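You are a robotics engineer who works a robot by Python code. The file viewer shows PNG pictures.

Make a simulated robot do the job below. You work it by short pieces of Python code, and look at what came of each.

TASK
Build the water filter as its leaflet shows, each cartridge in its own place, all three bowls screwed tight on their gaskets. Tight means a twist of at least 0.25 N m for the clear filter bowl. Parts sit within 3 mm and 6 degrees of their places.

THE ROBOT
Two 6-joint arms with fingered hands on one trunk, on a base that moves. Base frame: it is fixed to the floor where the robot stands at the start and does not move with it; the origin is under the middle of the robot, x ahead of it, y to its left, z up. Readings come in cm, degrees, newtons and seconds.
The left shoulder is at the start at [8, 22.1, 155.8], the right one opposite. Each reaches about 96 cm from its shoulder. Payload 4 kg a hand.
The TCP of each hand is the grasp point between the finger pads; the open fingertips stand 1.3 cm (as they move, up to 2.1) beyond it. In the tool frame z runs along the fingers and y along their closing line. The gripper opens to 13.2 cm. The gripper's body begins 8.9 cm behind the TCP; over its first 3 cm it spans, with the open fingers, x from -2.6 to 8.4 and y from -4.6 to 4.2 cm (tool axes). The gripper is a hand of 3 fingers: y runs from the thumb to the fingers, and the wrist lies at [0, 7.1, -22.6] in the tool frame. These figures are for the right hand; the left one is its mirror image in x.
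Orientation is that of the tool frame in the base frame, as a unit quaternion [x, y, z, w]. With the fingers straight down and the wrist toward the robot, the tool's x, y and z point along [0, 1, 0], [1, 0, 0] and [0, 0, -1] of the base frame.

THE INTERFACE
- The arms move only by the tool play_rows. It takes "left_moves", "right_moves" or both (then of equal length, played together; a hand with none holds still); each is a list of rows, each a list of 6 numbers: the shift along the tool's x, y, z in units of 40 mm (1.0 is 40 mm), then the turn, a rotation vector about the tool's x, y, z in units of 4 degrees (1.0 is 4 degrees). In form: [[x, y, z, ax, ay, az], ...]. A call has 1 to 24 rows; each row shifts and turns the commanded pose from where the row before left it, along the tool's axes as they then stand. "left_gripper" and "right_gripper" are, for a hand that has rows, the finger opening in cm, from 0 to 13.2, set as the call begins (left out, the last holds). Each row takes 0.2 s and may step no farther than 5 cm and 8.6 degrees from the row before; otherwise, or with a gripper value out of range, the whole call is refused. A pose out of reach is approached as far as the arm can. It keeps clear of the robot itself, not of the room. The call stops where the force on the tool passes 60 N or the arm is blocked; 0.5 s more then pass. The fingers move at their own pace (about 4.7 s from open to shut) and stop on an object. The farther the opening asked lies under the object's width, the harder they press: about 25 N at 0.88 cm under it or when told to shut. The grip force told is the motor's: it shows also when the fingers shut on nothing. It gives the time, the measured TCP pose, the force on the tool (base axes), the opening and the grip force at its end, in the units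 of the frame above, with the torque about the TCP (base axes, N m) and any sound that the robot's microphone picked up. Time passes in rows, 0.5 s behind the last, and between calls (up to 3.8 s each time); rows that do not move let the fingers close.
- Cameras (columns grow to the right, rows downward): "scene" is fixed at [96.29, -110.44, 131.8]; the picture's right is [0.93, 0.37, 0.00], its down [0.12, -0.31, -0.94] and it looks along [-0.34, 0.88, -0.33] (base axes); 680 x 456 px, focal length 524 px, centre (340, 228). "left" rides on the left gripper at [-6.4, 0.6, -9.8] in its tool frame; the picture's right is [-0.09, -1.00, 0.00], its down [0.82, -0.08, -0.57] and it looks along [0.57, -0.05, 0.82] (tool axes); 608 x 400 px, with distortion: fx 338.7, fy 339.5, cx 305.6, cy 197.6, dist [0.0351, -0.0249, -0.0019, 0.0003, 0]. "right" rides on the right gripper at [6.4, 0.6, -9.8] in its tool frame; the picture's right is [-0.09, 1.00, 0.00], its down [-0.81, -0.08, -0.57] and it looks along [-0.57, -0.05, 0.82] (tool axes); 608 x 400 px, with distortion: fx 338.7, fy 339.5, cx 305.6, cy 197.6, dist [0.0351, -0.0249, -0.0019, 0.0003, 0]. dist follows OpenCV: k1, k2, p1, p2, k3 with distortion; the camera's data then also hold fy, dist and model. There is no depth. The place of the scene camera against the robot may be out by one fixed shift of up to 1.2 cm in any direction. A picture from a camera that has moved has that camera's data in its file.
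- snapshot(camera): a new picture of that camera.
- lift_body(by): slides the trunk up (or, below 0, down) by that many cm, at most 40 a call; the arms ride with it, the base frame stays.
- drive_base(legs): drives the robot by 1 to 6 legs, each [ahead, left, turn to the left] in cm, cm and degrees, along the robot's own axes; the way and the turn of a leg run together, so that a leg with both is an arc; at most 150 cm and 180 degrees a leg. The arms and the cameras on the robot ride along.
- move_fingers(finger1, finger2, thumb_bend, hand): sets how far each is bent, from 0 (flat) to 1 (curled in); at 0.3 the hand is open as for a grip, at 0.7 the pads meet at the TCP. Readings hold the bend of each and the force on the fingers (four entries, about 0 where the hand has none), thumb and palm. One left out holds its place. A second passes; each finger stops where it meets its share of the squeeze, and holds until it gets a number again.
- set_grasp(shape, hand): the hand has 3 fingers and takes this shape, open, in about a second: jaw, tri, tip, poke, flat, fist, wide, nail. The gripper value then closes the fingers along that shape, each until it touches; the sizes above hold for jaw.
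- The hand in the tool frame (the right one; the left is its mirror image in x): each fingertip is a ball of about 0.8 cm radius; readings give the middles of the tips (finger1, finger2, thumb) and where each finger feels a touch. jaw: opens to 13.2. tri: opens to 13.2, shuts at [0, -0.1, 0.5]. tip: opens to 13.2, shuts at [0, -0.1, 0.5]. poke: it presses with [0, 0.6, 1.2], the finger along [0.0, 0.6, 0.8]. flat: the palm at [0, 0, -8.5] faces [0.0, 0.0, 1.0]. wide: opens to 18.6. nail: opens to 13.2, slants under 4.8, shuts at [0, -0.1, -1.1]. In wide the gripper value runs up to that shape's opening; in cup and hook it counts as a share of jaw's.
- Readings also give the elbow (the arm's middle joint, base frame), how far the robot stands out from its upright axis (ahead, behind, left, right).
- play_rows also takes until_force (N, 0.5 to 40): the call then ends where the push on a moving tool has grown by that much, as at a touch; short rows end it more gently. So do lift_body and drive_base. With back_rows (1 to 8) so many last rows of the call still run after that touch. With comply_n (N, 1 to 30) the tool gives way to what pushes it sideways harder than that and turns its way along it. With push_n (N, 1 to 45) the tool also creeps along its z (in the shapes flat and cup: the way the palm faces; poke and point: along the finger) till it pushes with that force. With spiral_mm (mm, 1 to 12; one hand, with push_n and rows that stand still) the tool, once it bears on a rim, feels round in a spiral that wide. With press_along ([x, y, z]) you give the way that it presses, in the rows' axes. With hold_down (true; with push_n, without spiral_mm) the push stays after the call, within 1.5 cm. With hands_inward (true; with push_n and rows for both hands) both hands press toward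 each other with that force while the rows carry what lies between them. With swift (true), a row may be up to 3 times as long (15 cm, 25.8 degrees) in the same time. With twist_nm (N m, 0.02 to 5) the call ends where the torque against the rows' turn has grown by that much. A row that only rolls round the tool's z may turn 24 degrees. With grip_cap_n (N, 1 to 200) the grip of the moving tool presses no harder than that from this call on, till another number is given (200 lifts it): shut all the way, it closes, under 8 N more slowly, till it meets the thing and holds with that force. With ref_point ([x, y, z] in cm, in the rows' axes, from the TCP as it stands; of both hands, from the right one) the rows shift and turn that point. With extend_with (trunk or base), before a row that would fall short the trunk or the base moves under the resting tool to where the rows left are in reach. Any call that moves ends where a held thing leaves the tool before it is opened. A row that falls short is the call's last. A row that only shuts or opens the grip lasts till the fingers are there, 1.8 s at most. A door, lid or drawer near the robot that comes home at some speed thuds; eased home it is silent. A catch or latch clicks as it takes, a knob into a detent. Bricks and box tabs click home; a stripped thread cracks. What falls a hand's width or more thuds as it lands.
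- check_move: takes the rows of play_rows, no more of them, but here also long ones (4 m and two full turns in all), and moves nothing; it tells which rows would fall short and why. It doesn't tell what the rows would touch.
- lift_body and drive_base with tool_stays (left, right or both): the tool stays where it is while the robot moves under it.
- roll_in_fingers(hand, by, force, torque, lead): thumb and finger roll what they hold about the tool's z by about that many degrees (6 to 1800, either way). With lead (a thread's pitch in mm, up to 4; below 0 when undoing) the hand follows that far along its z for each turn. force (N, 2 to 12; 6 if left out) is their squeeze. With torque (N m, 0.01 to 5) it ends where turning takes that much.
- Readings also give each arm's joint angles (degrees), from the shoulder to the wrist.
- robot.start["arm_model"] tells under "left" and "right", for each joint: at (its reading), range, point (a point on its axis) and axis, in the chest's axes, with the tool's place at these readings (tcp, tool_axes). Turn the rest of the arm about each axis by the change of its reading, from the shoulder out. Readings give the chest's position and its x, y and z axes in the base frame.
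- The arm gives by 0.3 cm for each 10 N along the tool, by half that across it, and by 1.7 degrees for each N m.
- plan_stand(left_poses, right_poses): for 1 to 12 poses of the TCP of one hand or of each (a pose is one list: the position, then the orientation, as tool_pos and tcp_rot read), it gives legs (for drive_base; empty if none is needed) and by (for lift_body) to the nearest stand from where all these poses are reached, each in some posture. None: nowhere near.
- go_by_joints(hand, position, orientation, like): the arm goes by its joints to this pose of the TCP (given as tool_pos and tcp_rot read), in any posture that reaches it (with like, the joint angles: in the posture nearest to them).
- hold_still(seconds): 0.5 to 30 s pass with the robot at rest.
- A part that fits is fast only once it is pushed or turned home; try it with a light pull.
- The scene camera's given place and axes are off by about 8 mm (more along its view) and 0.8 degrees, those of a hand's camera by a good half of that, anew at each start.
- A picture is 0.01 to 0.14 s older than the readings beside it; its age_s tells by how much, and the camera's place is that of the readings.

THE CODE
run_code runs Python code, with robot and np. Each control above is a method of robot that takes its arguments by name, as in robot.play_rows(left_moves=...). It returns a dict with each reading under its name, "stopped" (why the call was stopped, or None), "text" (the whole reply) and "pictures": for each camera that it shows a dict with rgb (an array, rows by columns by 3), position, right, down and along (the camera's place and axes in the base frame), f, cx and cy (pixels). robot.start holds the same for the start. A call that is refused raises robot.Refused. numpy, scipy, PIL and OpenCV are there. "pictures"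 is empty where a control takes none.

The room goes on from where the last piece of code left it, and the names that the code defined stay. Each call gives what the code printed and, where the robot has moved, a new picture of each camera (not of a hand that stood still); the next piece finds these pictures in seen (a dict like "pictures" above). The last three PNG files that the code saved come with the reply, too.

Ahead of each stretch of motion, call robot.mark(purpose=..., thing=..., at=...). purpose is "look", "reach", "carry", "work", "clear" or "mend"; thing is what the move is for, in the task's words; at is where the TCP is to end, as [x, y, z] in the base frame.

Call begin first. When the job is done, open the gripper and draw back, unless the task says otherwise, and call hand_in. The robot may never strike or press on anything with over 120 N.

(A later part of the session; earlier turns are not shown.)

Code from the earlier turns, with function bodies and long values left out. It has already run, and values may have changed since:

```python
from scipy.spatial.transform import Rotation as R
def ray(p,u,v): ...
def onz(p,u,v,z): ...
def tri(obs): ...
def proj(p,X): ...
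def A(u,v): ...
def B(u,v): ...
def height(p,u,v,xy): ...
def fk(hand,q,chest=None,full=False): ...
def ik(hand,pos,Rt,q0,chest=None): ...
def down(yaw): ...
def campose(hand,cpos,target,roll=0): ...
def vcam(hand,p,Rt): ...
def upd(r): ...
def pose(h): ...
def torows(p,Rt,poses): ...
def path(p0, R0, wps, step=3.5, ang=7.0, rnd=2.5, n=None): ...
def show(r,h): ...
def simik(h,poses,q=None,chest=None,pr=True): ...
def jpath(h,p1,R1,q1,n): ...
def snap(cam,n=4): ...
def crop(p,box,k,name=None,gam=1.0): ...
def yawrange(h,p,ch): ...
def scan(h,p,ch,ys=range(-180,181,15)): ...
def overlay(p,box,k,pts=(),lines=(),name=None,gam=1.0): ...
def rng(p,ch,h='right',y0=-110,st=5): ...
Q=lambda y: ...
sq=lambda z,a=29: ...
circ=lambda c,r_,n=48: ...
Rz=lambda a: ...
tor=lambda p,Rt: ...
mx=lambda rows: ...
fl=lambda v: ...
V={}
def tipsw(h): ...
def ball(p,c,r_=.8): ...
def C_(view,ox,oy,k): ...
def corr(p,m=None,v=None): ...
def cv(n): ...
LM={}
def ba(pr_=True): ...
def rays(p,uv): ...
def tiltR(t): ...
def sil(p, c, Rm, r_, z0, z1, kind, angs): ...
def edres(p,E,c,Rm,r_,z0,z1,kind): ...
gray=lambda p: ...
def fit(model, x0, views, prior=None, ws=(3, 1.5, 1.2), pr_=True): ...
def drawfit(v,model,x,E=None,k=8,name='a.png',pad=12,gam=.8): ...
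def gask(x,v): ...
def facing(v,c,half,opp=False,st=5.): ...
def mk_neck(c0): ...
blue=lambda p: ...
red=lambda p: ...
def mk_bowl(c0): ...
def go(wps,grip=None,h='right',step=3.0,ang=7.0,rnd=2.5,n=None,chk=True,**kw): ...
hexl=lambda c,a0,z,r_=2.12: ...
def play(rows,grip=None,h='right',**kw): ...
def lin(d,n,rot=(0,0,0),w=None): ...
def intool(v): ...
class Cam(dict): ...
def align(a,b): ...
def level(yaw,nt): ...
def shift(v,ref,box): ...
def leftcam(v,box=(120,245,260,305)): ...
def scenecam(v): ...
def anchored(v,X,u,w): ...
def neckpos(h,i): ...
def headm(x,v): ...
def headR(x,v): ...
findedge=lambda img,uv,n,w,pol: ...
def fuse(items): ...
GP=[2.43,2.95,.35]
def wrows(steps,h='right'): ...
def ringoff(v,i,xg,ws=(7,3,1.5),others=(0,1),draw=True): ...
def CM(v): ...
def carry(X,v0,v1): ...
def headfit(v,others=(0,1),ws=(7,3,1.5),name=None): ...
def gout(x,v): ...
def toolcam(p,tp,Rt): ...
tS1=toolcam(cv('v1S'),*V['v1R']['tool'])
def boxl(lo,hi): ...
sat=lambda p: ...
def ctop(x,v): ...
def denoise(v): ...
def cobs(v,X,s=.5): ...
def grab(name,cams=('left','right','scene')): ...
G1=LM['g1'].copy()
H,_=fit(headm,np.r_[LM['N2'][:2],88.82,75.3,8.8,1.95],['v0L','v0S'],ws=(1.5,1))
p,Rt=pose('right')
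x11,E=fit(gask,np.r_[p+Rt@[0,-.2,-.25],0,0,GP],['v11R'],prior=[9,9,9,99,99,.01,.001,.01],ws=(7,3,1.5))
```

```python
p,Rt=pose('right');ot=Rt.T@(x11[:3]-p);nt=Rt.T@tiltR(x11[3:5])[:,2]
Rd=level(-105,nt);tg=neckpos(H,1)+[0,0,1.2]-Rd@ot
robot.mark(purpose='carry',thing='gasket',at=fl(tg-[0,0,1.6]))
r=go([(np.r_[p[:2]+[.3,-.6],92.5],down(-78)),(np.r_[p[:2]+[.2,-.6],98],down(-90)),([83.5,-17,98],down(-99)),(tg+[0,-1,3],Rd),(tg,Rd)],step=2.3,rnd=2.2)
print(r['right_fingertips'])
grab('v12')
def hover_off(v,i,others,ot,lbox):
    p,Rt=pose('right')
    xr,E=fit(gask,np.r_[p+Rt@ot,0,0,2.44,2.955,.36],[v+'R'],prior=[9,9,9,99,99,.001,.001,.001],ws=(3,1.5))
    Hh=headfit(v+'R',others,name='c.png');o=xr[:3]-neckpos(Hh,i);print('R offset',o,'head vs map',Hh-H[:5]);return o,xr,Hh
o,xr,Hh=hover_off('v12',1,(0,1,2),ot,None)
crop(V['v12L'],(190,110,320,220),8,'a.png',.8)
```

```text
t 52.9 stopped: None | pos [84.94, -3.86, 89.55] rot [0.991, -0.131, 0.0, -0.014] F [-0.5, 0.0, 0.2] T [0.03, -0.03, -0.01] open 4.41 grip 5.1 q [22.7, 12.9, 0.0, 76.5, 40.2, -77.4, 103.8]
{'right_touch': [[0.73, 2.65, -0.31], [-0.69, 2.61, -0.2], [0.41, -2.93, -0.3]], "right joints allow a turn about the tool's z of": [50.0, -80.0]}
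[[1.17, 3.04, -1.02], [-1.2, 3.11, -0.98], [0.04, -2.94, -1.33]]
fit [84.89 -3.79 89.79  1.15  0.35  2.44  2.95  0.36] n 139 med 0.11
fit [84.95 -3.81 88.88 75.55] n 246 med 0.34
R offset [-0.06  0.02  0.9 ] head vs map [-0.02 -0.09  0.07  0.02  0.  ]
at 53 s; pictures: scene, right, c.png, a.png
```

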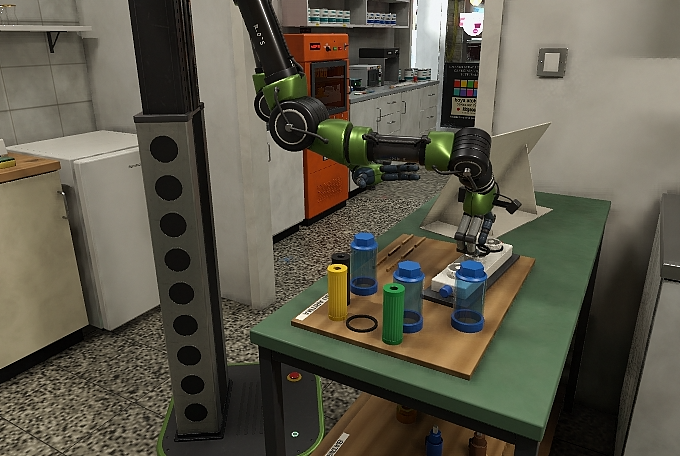

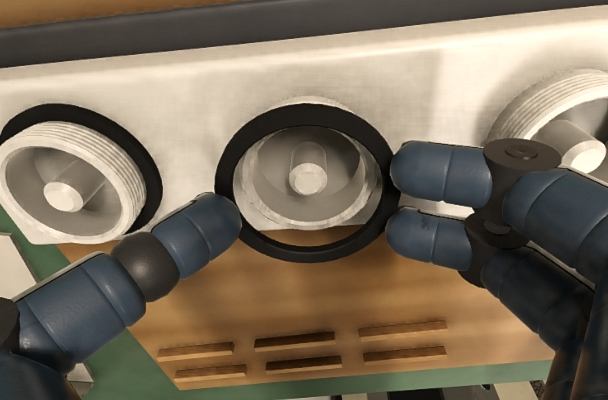

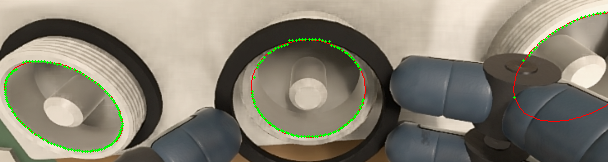

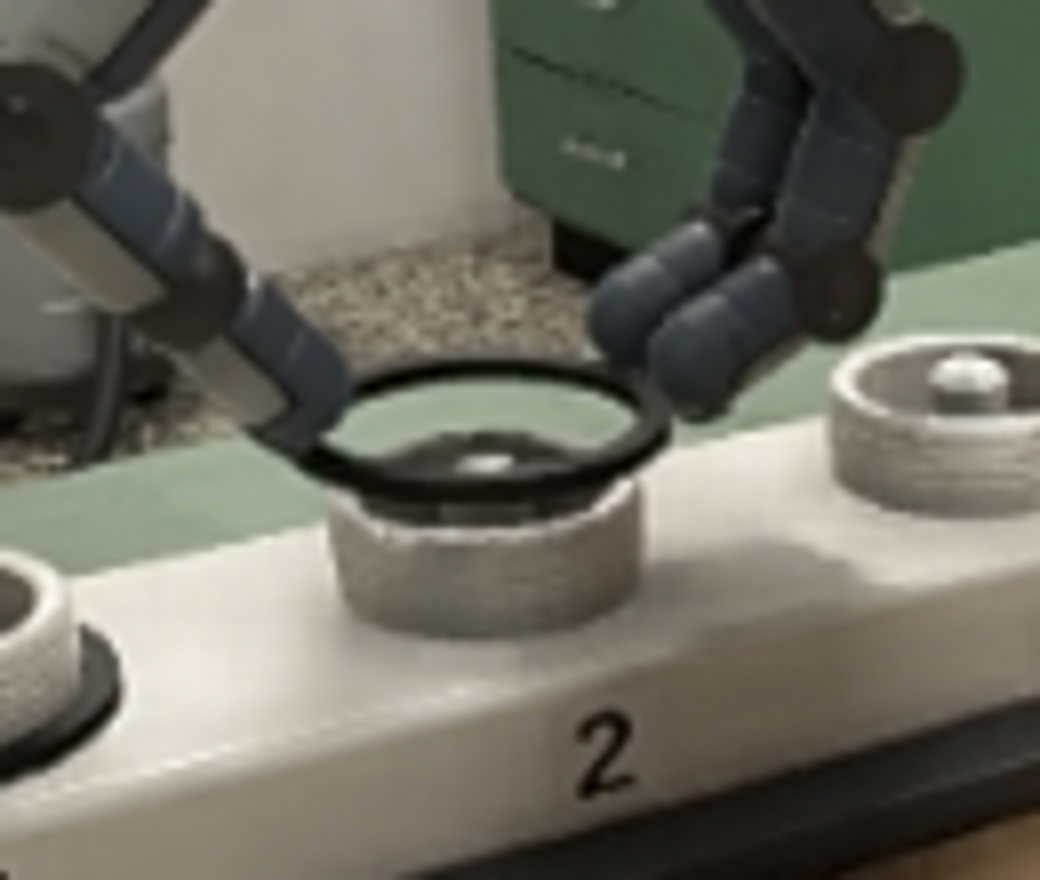

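```python
z0=pose('right')[0][2]
r=play(wrows([[.05,-.02,-.25],[0,0,-.35],[0,0,-.3],[0,0,-.2],[0,0,-.12]]),until_force=3.5)
grab('v13');Hh=headfit('v13R',(0,1));o=carry(xr[:3],'v12R','v13R')-neckpos(Hh,1);print(o)
crop(V['v13L'],(190,110,320,220),6,'b.png',.8)
if o[2]<-.1 and np.hypot(*o[:2])<.17:
    robot.mark(purpose='clear',thing='gasket',at=fl(pose('right')[0]+[0,0,4]))
    r=play(list(np.zeros((2,6)))+wrows([[0,0,.6],[0,0,1.2],[0,0,1.4],[0,0,1.0]]),grip=5.7)
    grab('v14')
    crop(V['v14L'],(190,110,320,220),8,'a.png',.8)
```

```text
t 54.2 stopped: None | pos [84.96, -3.88, 88.41] rot [0.991, -0.13, -0.001, -0.013] F [-0.9, -0.1, 2.6] T [-0.01, 0.02, 0.04] open 4.56 grip 4.8 q [22.8, 13.4, 0.0, 74.2, 40.5, -76.2, 102.6]
tips [[1.17, 3.04, -1.02], [-1.27, 3.16, -1.09], [0.04, -2.94, -1.33]] ff [1.2, 3.5, 0.1, 0.1, 6.7, 0.0] {'right_touch': [[0.72, 2.78, -0.25], [-0.67, 2.7, -0.31], [0.27, -2.89, -0.33]], "right joints allow a turn about the tool's z of": [50.0, -100.0]}
fit [84.99 -3.77 88.83 75.69] n 205 med 0.29
[-0.01 -0.01 -0.08]
at 54 s; pictures: scene, right, b.png
```

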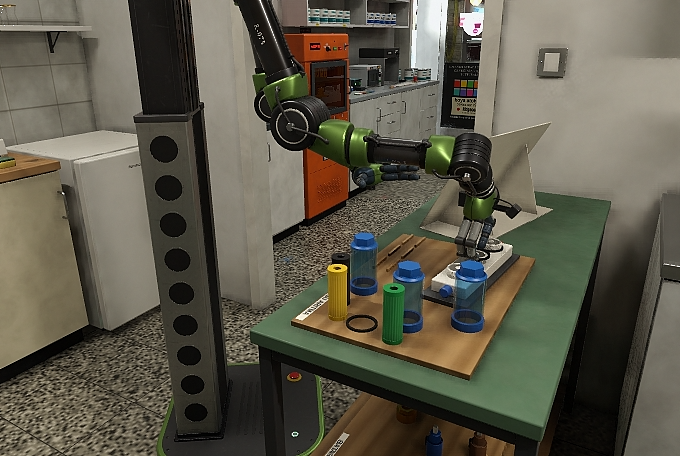

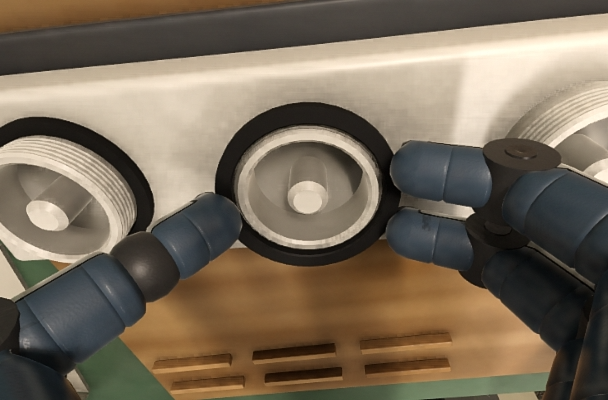

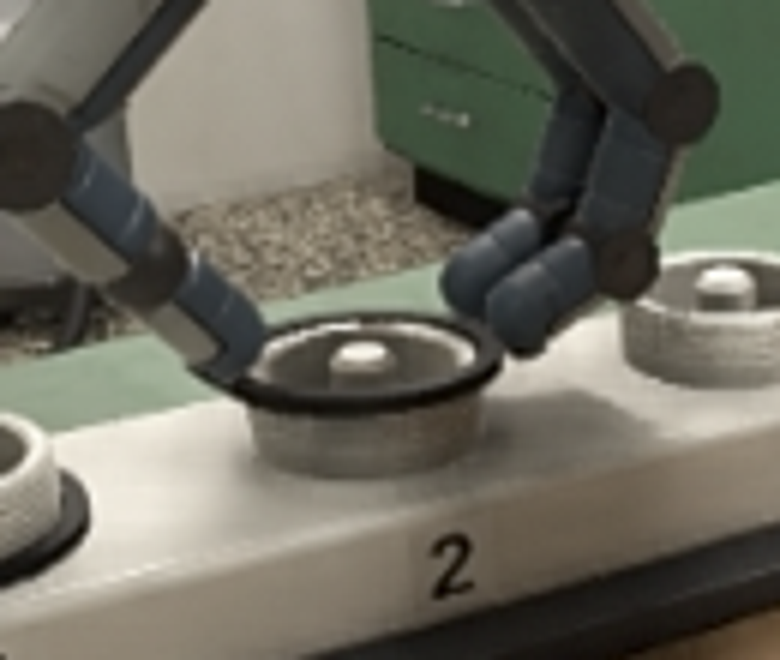

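```python
def gouter(x,v): return [(x[:3],tiltR(x[3:5]),2.955,-.18,.18,'out',np.arange(0,360,3.),1,gray)]
xa,E=fit(gouter,xr[:5],['v12R'])
xb,E=fit(gouter,np.r_[carry(xr[:3],'v12R','v13R'),xr[3:5]],['v13R'],ws=(5,2,1.2));print(xb[:3]-neckpos(Hh,1))
crop(V['v13R'],(200,90,420,280),6,'a.png',.5)
crop(V['v13L'],(210,150,290,200),14,'b.png',.6)
```

```text
fit [84.88 -3.79 89.78  1.08  0.38] n 98 med 0.11
fit [84.97 -3.78 88.75  2.16  3.56] n 98 med 0.13
[-0.02 -0.01 -0.08]
at 54 s; pictures: a.png, b.png
```

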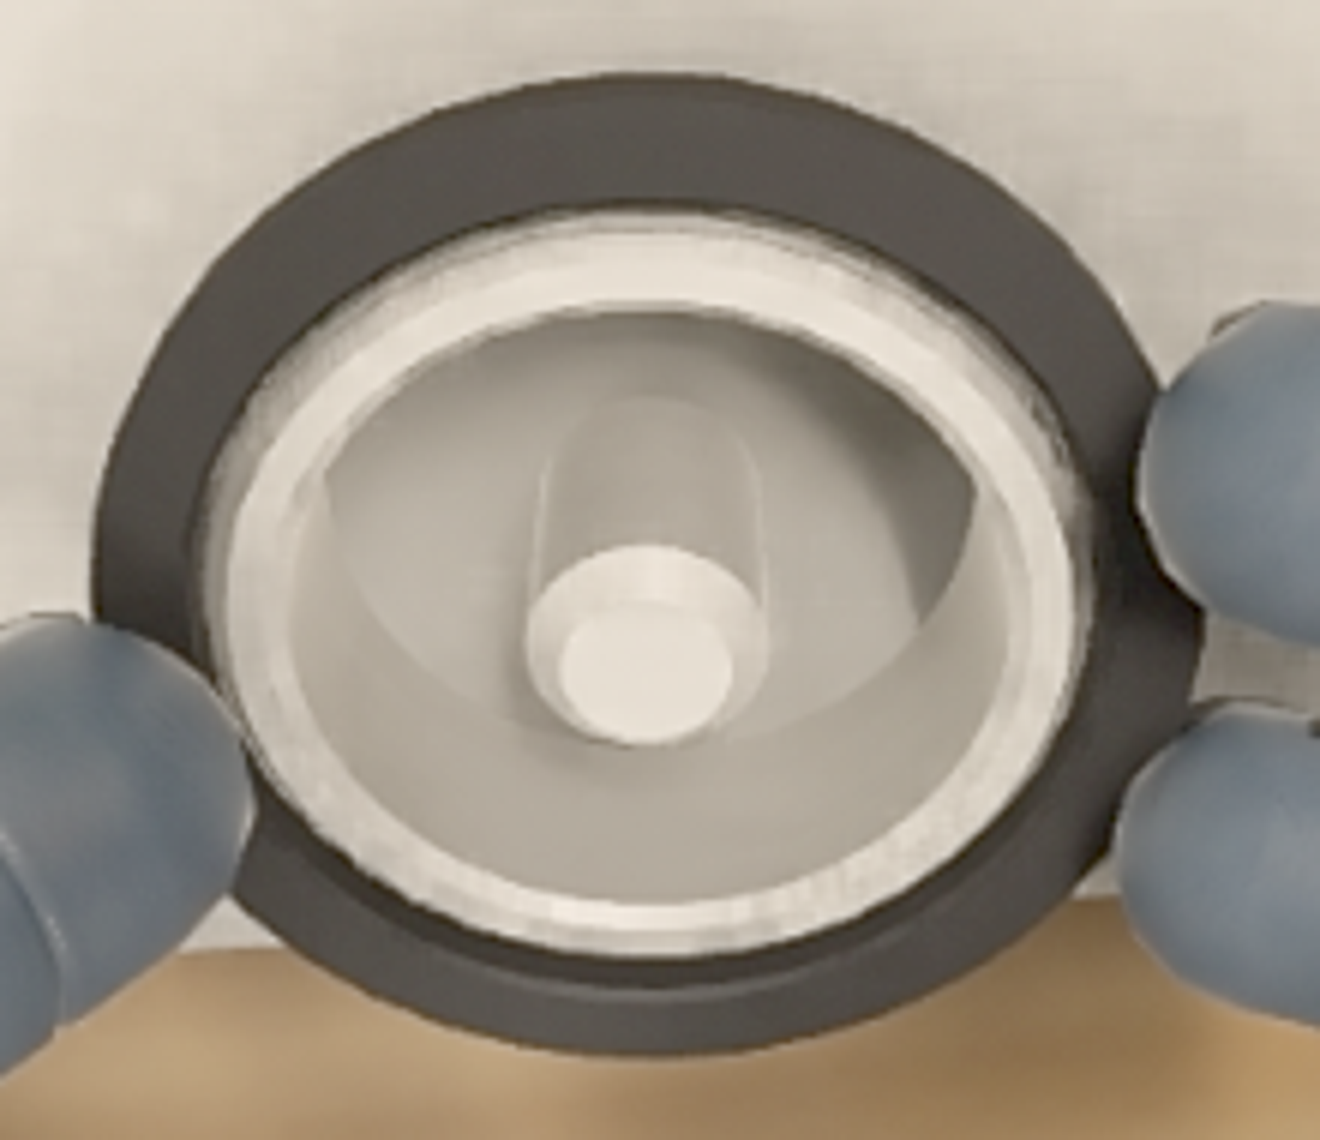

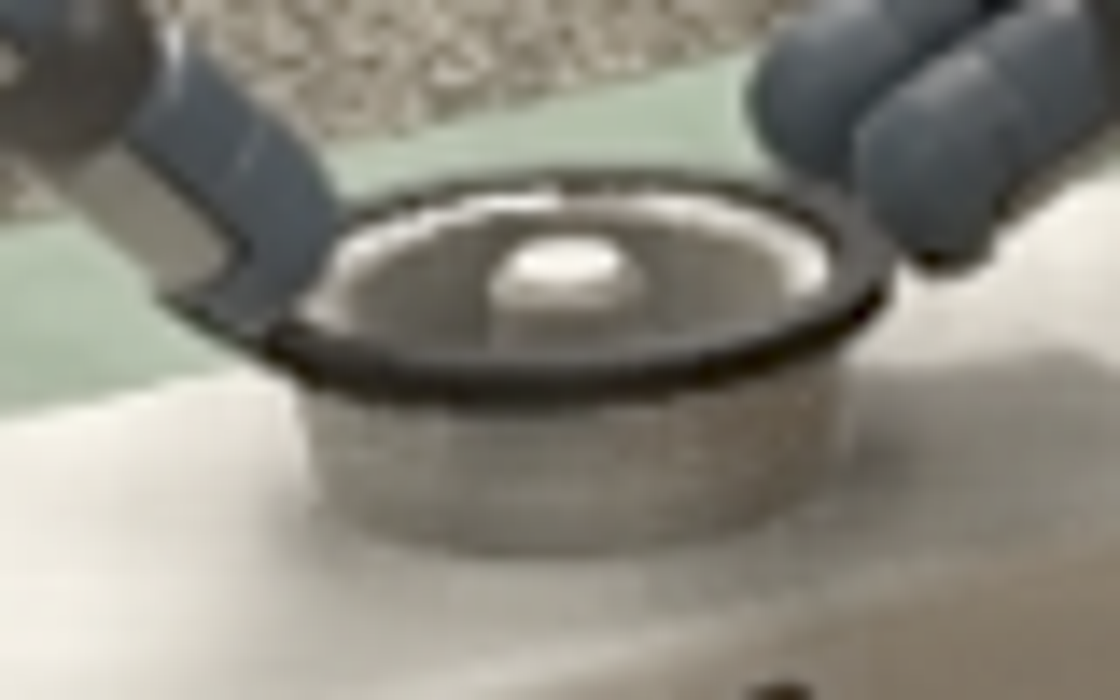

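```python
r=play(wrows([[-.06,.015,0],[-.05,.015,-.04],[0,0,-.06]]))
grab('v13b');Hh=headfit('v13bR',(0,1))
xb,E=fit(gouter,np.r_[carry(xr[:3],'v12R','v13bR'),xr[3:5]],['v13bR'],ws=(5,2,1.2));print(xb[:3]-neckpos(Hh,1))
crop(V['v13bL'],(210,150,290,200),12,'b.png',.6)
```

```text
t 55.0 stopped: None | pos [84.95, -3.94, 88.44] rot [0.991, -0.131, 0.0, -0.014] F [0.4, 0.0, 0.4] T [-0.01, 0.02, 0.01] open 4.56 grip 5.0 q [22.8, 13.1, 0.0, 74.4, 40.5, -76.0, 102.6]
tips [[1.17, 3.04, -1.02], [-1.27, 3.16, -1.09], [0.04, -2.94, -1.33]] ff [1.8, 2.4, 0.0, 0.1, 4.7, 0.1] {'right_touch': [[0.7, 2.69, -0.18], [-0.7, 2.74, -0.35], [0.24, -3.05, -0.29]], "right joints allow a turn about the tool's z of": [50.0, -90.0]}
fit [85.04 -3.82 88.83 75.68] n 200 med 0.32
fit [84.91 -3.84 88.61  1.9   2.52] n 96 med 0.1
[-0.12 -0.02 -0.22]
at 55 s; pictures: scene, b.png
```

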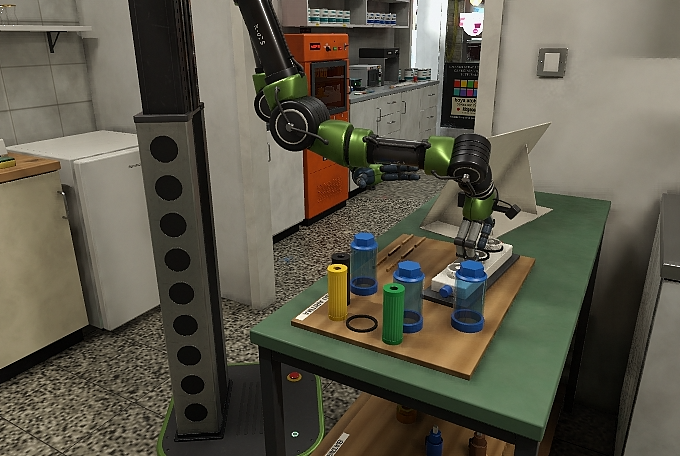

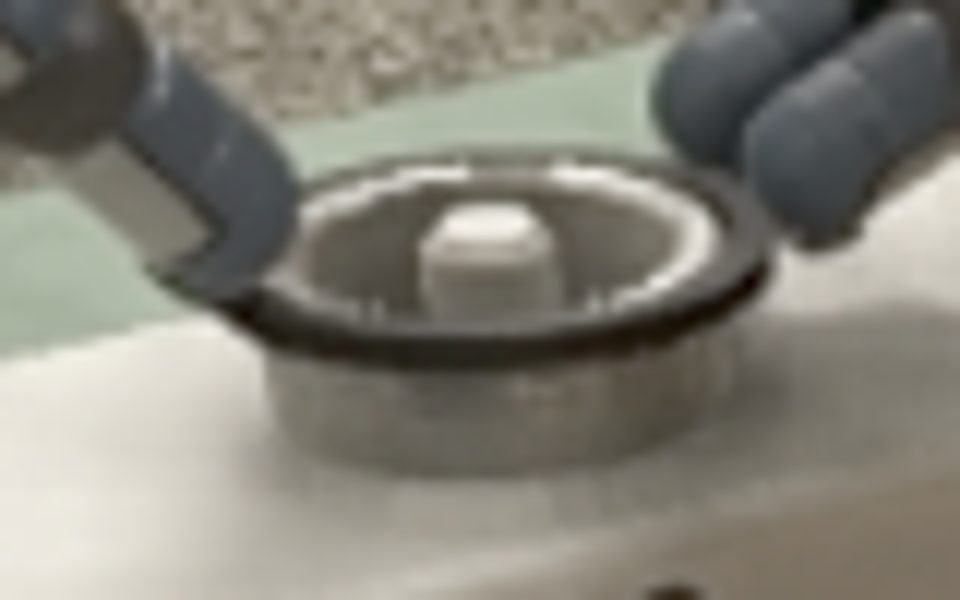

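```python
robot.mark(purpose='clear',thing='gasket',at=fl(pose('right')[0]+[0,0,4]))
r=play(list(np.zeros((2,6)))+wrows([[0,0,.6],[0,0,1.2],[0,0,1.4],[0,0,1.0]]),grip=5.7)
grab('v14')
crop(V['v14L'],(130,120,350,230),6,'a.png',.8)
for y in(-92,-96,-100):
    Rg=down(y);print(y,{n:(Rg.T@(LM[n]-G1))[:2] for n in('yel','blk','grn','B')})
```

```text
t 57.4 stopped: None | pos [85.13, -4.07, 92.65] rot [0.991, -0.13, 0.0, -0.013] F [-0.2, 0.1, 0.0] T [0.01, 0.03, -0.01] open 5.7 grip 0.1 q [22.9, 12.7, 0.0, 81.9, 39.6, -81.5, 107.1]
tips [[1.25, 3.6, -0.4], [-1.19, 3.73, -0.61], [-0.04, -3.71, -0.57]] ff [0.1, 0.0, 0.0, 0.0, 0.1, 0.1] {"right joints allow a turn about the tool's z of": [50.0, -60.0]}
-92 {'yel': array([-5.2 , -0.86]), 'blk': array([-6.78, -6.07]), 'grn': array([6.78, 2.82]), 'B': array([ 7.63, -2.91])}
-96 {'yel': array([-5.25, -0.49]), 'blk': array([-7.19, -5.58]), 'grn': array([6.96, 2.34]), 'B': array([ 7.41, -3.44])}
-100 {'yel': array([-5.27, -0.13]), 'blk': array([-7.56, -5.07]), 'grn': array([7.11, 1.85]), 'B': array([ 7.15, -3.95])}
at 57 s; pictures: scene, right, a.png
```

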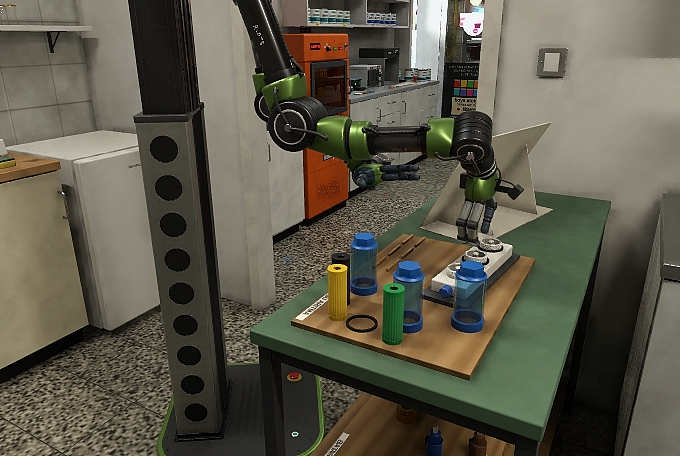

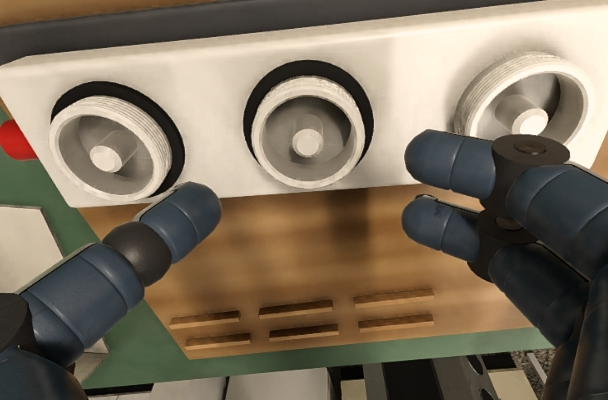

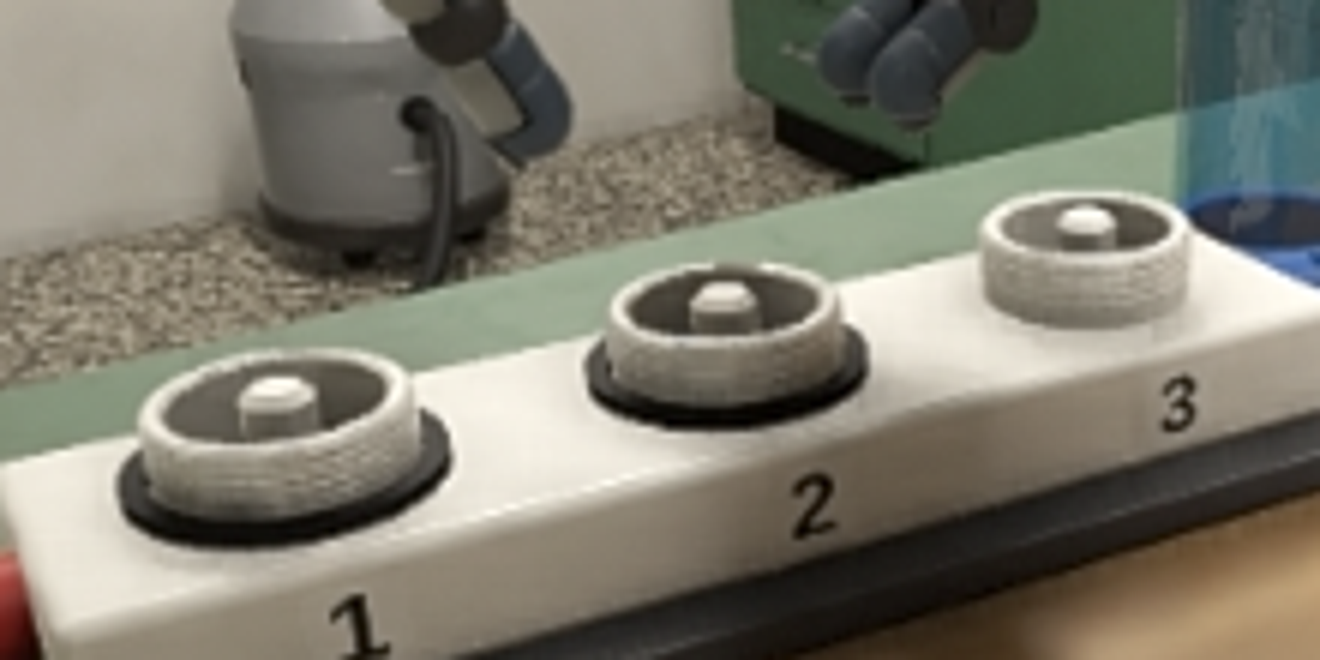

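```python
def ony(t,u,v,y):
    o,d=ray(t,u,v);return o+d*(y-o[1])/d[1]
for v,(u,w),(u2,w2) in(('v7',(380+950/8-.5,170+380/8-.5),(380+333/8-.5,170+318/8-.5)),('v8',(370+952/8-.5,220+427/8-.5),(370+366/8-.5,220+386/8-.5))):
    t=toolcam(cv(v+'S'),*V[v+'R']['tool']);print(v,'S cam',ony(t,u,w,1.5),'box',ony(t,u2,w2,.75))
for v,(u,w),(u2,w2) in(('v7',(320+258/8-.5,20+123/8-.5),(320+806/8-.5,20+119/8-.5)),('v8',(320+197/7-.5,40+271/7-.5),(320+700/7-.5,40+293/7-.5))):
    t=toolcam(cv(v+'L'),*V[v+'R']['tool']);print(v,'L cam',ony(t,u,w,-.2),'box',ony(t,u2,w2,-.75))
def onx(t,u,v,x):
    o,d=ray(t,u,v);return o+d*(x-o[0])/d[0]
print(onx(tS1,330+51.0-.5,160+57.6-.5,7.4),onx(tS1,330+58.2-.5,160+57.4-.5,7.4))
t=toolcam(cv('v10S'),*V['v10R']['tool'])
crop(V['v10L'],(330,60,460,130),10,'a.png',.7)
crop(V['v10S'],(370,230,510,320),10,'b.png',.7)
```

```text
v7 S cam [  7.11   1.5  -10.17] box [ -4.5    0.75 -10.41]
v8 S cam [  7.24   1.5  -10.31] box [ -4.47   0.75 -10.48]
v7 L cam [  7.09  -0.2  -10.12] box [ -4.44  -0.75 -10.34]
v8 L cam [  6.99  -0.2  -10.27] box [ -4.72  -0.75 -10.43]
[  7.4    1.33 -10.25] [  7.4   -0.16 -10.18]
at 57 s; pictures: a.png, b.png
```

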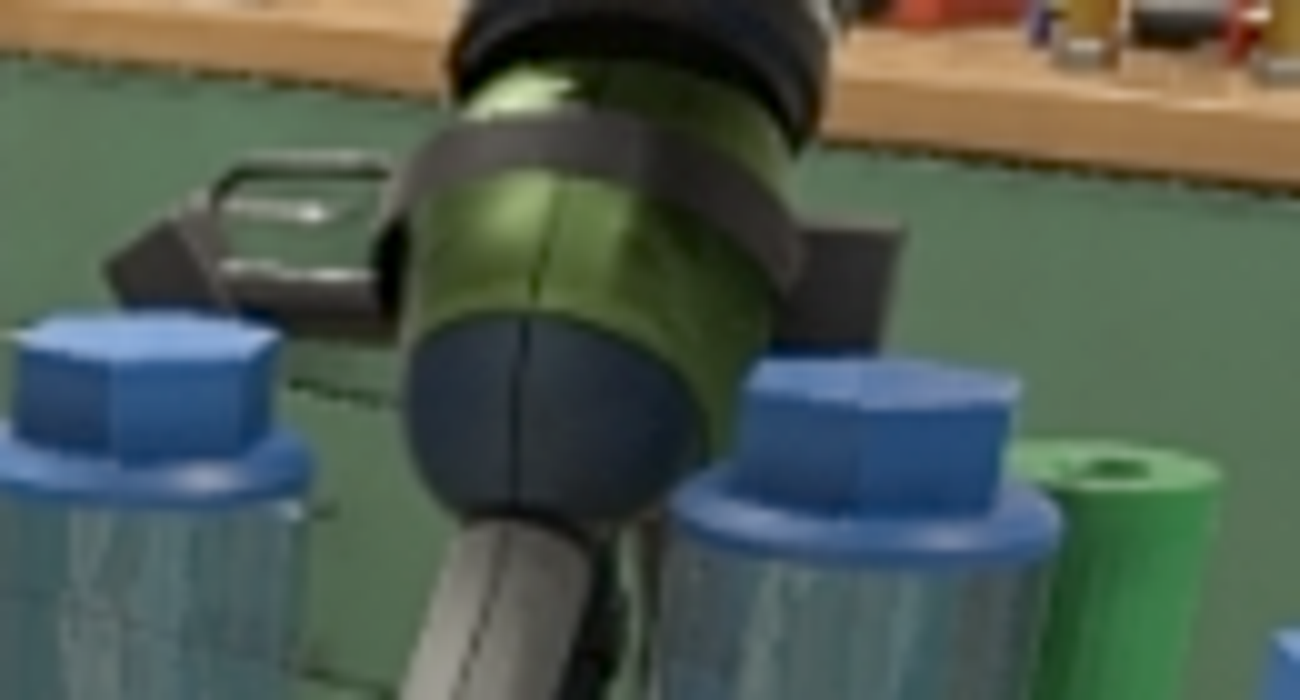

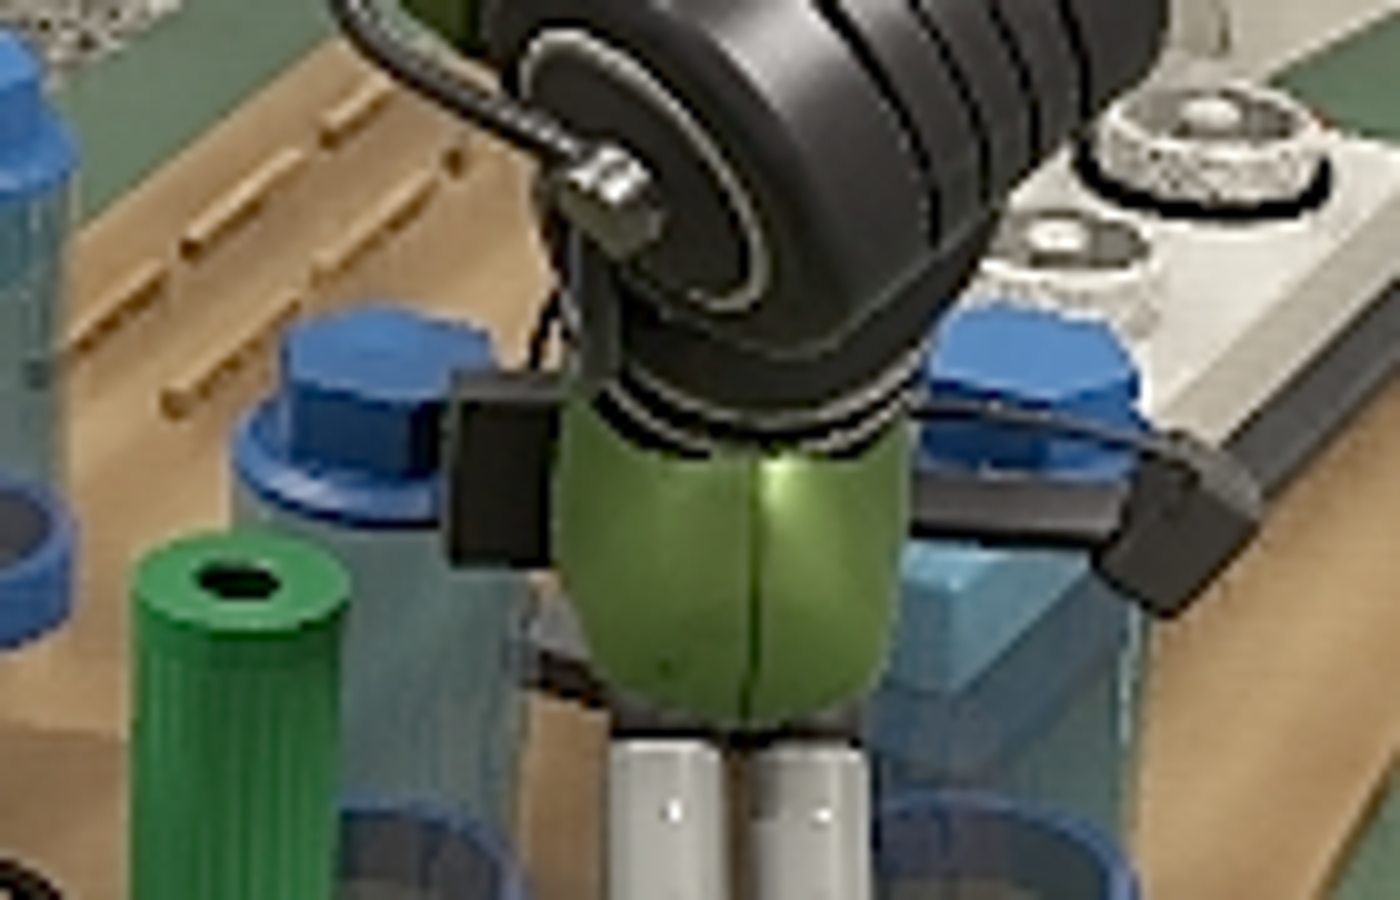

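```python
Rg=down(-95)@R.from_euler('y',.7,degrees=True).as_matrix();print((Rg@[7.1,0,-10.22])[2],(Rg@[-4.6,0,-10.42])[2])
robot.mark(purpose='reach',thing='gasket',at=fl(G1))
r=go([([81.5,-10,98.5],down(-108)),([70,-30,98.5],down(-114)),(np.r_[G1[:2]+[.8,0],92],down(-100)),(np.r_[G1[:2]+[.25,0],86.3],Rg)],step=2.8,grip=5.6)
grab('v15')
x,E=fit(gask,np.r_[G1,0,0,2.44,2.955,.36],['v15R'],prior=[9,9,9,.001,.001,.001,.001,.001],ws=(5,2,1.2));p,Rt=pose('right');o15=Rt.T@(x[:3]-p);print(o15)
crop(V['v15S'],(300,220,440,350),8,'b.png',.7)
```

```text
10.305977983860076 10.363024148019774
t 61.4 stopped: None | pos [68.8, -31.1, 86.51] rot [0.999, -0.044, 0.007, 0.001] F [0.1, -0.6, 0.3] T [0.01, 0.02, -0.02] open 5.61 grip 0.0 q [63.8, 1.9, 0.0, 85.4, 35.0, -107.3, 61.9]
{"right joints allow a turn about the tool's z of": [100.0, -10.0]}
fit [ 68.65 -31.1   83.48   0.     0.     2.44   2.95   0.36] n 152 med 0.09
[-0.17  0.01  3.06]
at 61 s; pictures: scene, right, b.png
```

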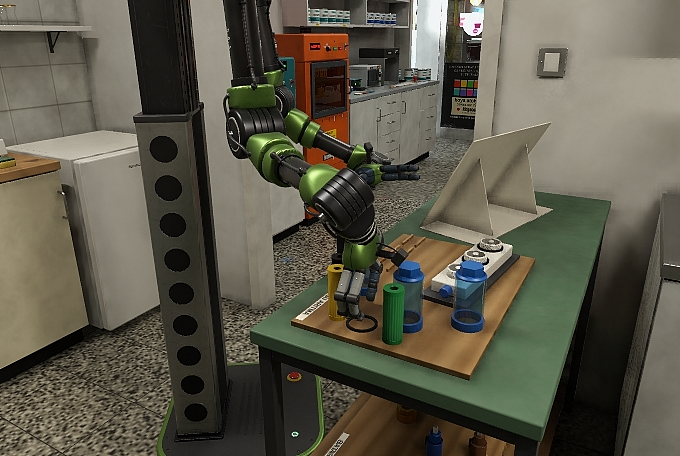

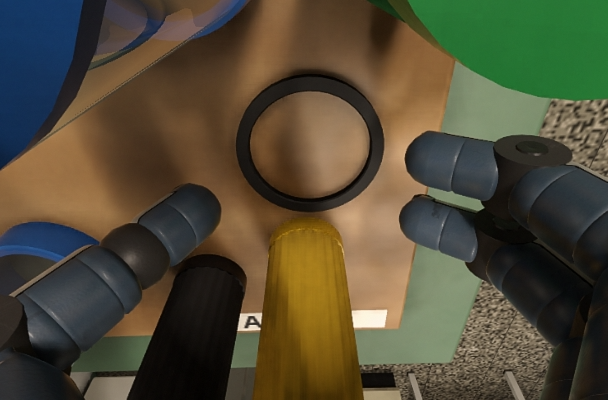

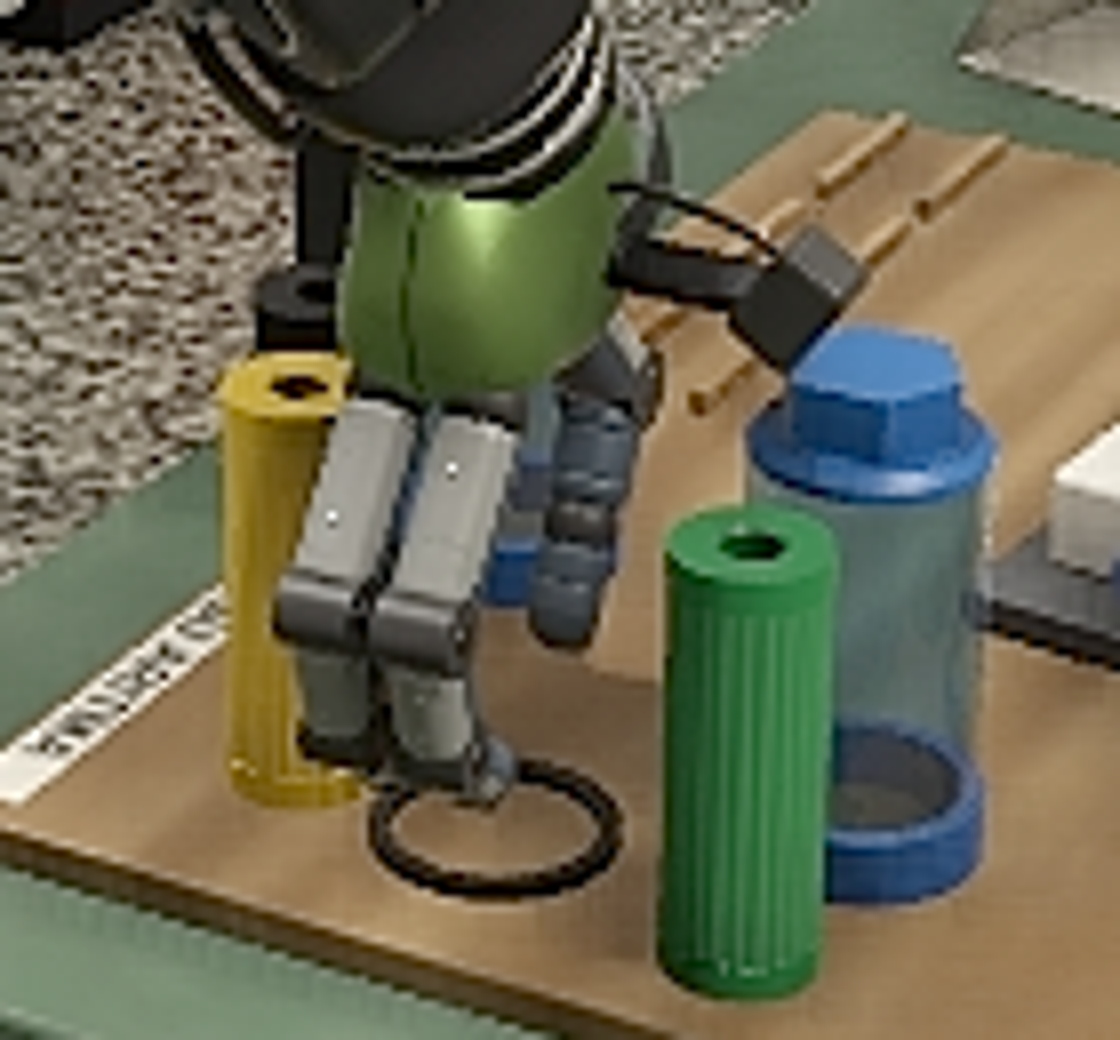

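```python
r=play(lin([-.1,.03,3.0],6,w=[1,1.3,1.1,.6,.35,.25]),until_force=3)
tc=[t for t in (r.get('right_touch') or []) if t]
if tc and all(t[2]>.2 for t in tc):
    r=play(lin([0,.05,.7],4,w=[.6,1,1,.8]),grip=4.85,until_force=3)
    if any(r.get('right_touch') or []):
        r=play(np.zeros((5,6)),grip=0,grip_cap_n=5,push_n=3)
grab('v16')
crop(V['v16R'],(150,70,500,280),3,'a.png',.7)
crop(V['v16S'],(300,220,440,350),8,'b.png',.7)
```

```text
t 63.7 stopped: stopped in row 6 (right hand): the force on the tool changed by as much as was asked; the commanded pose now lies on the row's line, as far along as the tool got | pos [68.59, -30.89, 83.63] rot [0.999, -0.044, 0.007, 0.001] F [-0.4, -0.1, 0.1] T [0.02, -0.02, 0.04] open 5.58 grip 0.0 q [63.8, 2.6, 0.0, 79.8, 34.2, -103.3, 59.1]
tips [[1.14, 3.57, -0.53], [-1.23, 3.61, -0.57], [-0.04, -3.69, -0.7]] ff [0.0, 0.0, 0.0, 0.0, 0.5, 0.1] {'right_touch': [None, None, [-0.53, -3.84, 0.36]], "right joints allow a turn about the tool's z of": [100.0, -30.0], 'stopped in row 6 (right hand)': "the force on the tool changed by as much as was asked; the commanded pose now lies on the row's line, as far along as the tool got"}
t 64.9 stopped: stopped in row 4 (right hand): the force on the tool changed by as much as was asked; the commanded pose now lies on the row's line, as far along as the tool got | pos [68.59, -31.11, 83.46] rot [0.999, -0.044, 0.007, 0.001] F [1.4, 0.1, 1.2] T [-0.01, 0.01, 0.01] open 5.18 grip 4.9 q [63.9, 2.6, 0.0, 79.5, 34.1, -103.0, 58.9]
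tips [[1.18, 3.24, -0.83], [-1.21, 3.1, -0.88], [0.02, -3.15, -0.98]] ff [0.7, 0.0, 0.1, 0.1, 0.6, 0.0] {'right_touch': [[1.14, 2.85, -0.19], None, [-0.01, -2.81, -0.25]], "right joints allow a turn about the tool's z of": [100.0, -30.0], 'stopped in row 4 (right hand)': "the force on the tool changed by as much as was asked; the commanded pose now lies on the row's line, as far along as the tool got"}
t 67.5 stopped: None | pos [68.65, -31.13, 83.34] rot [0.999, -0.044, 0.007, 0.001] F [-0.4, -0.7, 1.6] T [0.05, -0.01, -0.01] open 4.38 grip 4.3 q [64.0, 2.8, 0.0, 78.8, 34.1, -102.8, 58.5]
tips [[1.22, 2.98, -0.95], [-1.17, 3.02, -1.15], [0.02, -3.01, -1.31]] ff [2.3, 3.0, 0.0, 0.0, 5.8, 0.0] {'left_mean force': [0.01, -0.08, -0.09], 'right_mean force': [0.6, -0.59, 2.92], 'right_touch': [[0.7, 2.74, -0.2], [-0.68, 2.54, -0.29], [0.2, -2.92, -0.22]], "right joints allow a turn about the tool's z of": [100.0, -30.0]}
at 68 s; pictures: scene, right, a.png, b.png
```

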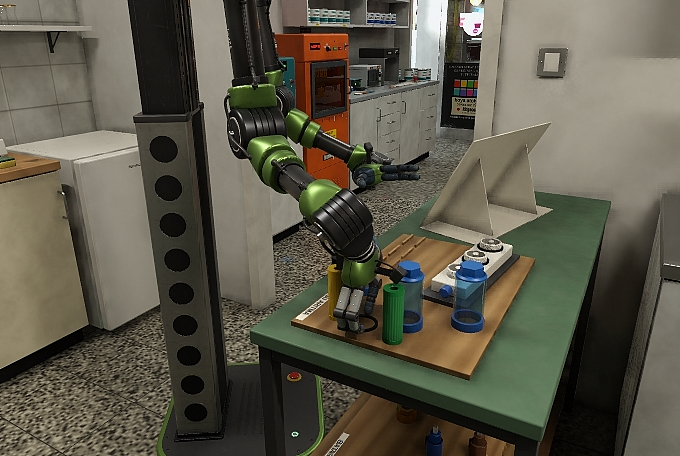

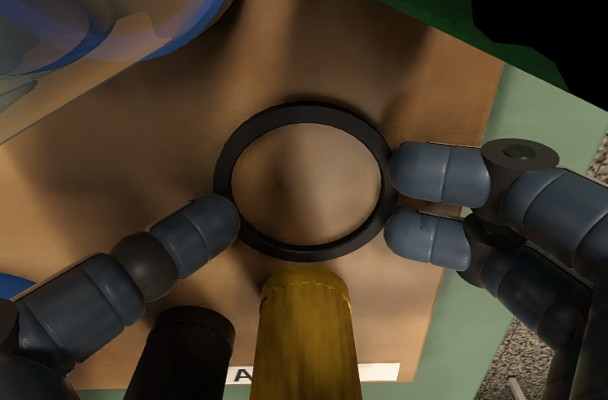

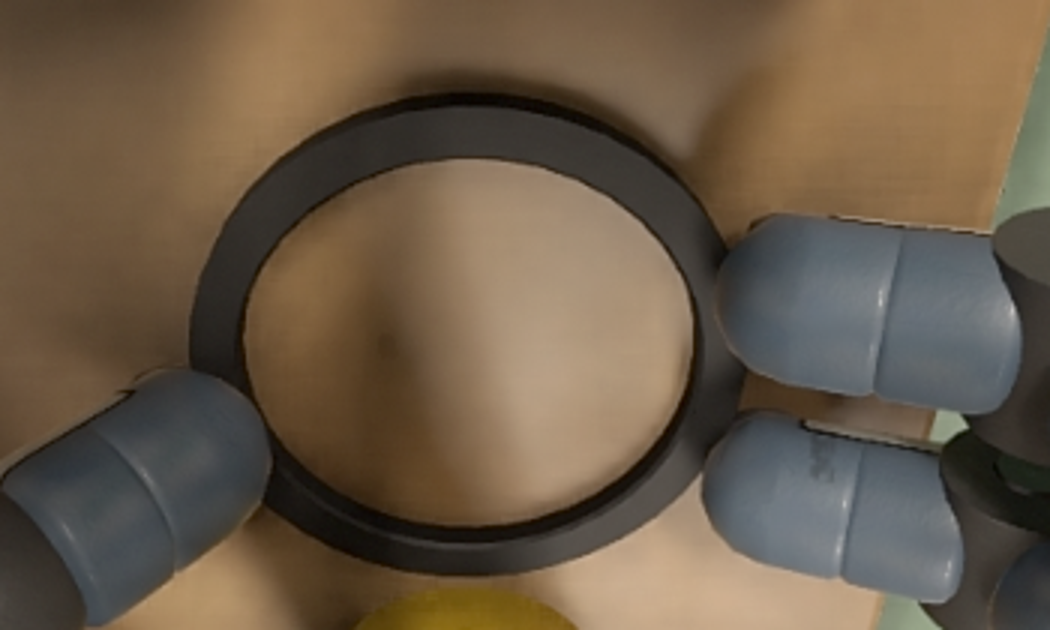

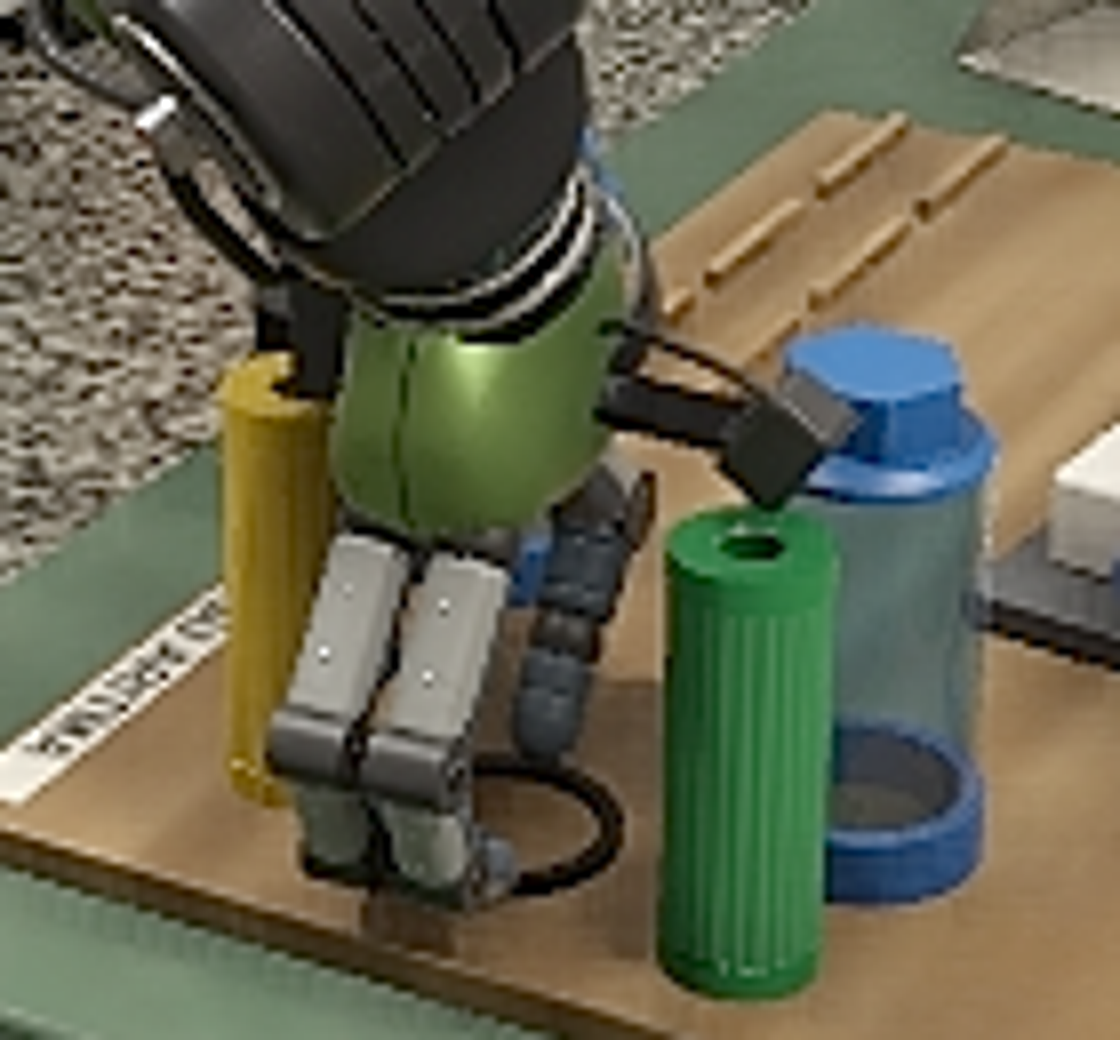

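```python
robot.mark(purpose='carry',thing='gasket',at=fl(neckpos(H,2)-[0,0,.5]))
r=play(wrows([[0,0,.4],[.1,0,.6],[.25,0,.7],[.25,0,.7]]))
grab('v17');p,Rt=pose('right')
x17,E=fit(gask,np.r_[p+Rt@[0,-.15,-.22],0,0,2.44,2.955,.36],['v17R'],prior=[9,9,9,99,99,.001,.001,.001],ws=(5,3,1.5))
ot=Rt.T@(x17[:3]-p);nt=Rt.T@tiltR(x17[3:5])[:,2];print(ot,nt)
assert r['right_opening']>4.1 and abs(ot[2]+.2)<.25
r=upd(robot.lift_body(by=6.5));show(r,'right');p,Rt=pose('right')
Rd=level(-110,nt);tg=neckpos(H,2)+[-.08,0,1.2]-Rd@ot
r=go([(np.r_[p[:2]+[.5,.5],97.5],down(-106)),([79,-17,97.5],down(-110)),(tg+[-.3,-.5,3],Rd),(tg,Rd)],step=2.3,rnd=2.0)
grab('v18')
o,xr,Hh=hover_off('v18',2,(1,2),ot,None)
crop(V['v18L'],(250,140,380,250),8,'a.png',.8)
```

```text
t 68.9 stopped: None | pos [69.2, -30.97, 85.6] rot [0.999, -0.044, 0.007, 0.0] F [-0.7, 0.2, 0.4] T [-0.01, 0.02, -0.01] open 4.4 grip 5.2 q [63.4, 2.8, 0.0, 83.0, 34.9, -105.8, 61.5]
tips [[1.22, 2.98, -0.95], [-1.17, 3.02, -1.15], [-0.01, -3.09, -1.22]] ff [2.2, 2.2, 0.0, 0.1, 4.5, 0.1] {'right_touch': [[0.66, 2.75, -0.13], [-0.73, 2.58, -0.32], [0.15, -2.96, -0.16]], "right joints allow a turn about the tool's z of": [100.0, -20.0]}
fit [ 69.27 -30.87  85.79  -0.42  -0.38   2.44   2.95   0.36] n 138 med 0.12
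[-0.03 -0.14 -0.18] [ 0.01 -0.01 -1.  ]
t 70.1 stopped: None | pos [69.32, -31.2, 91.97] rot [0.999, -0.044, 0.006, 0.0] F [-0.8, 0.2, -0.2] T [0.02, 0.0, 0.02] open 4.4 grip 5.1 q [63.4, 2.9, 0.0, 82.6, 34.9, -105.6, 61.4]
t 73.9 stopped: None | pos [82.42, -12.27, 89.9] rot [0.985, -0.174, 0.0, -0.003] F [-0.1, -0.4, 0.2] T [0.01, 0.0, 0.01] open 4.41 grip 5.0 q [32.7, 10.1, 0.0, 70.2, 40.9, -73.6, 94.0]
{'right_touch': [[0.71, 2.58, -0.28], [-0.69, 2.55, -0.37], [0.22, -3.08, -0.2]], "right joints allow a turn about the tool's z of": [60.0, -280.0]}
fit [ 82.52 -12.08  90.1   -0.06   1.49   2.44   2.95   0.36] n 142 med 0.1
fit [84.92 -3.69 88.79 75.64] n 198 med 0.34
R offset [-0.21  0.13  1.31] head vs map [-0.04  0.03 -0.03  0.11  0.  ]
at 74 s; pictures: scene, right, left, c.png, a.png
```

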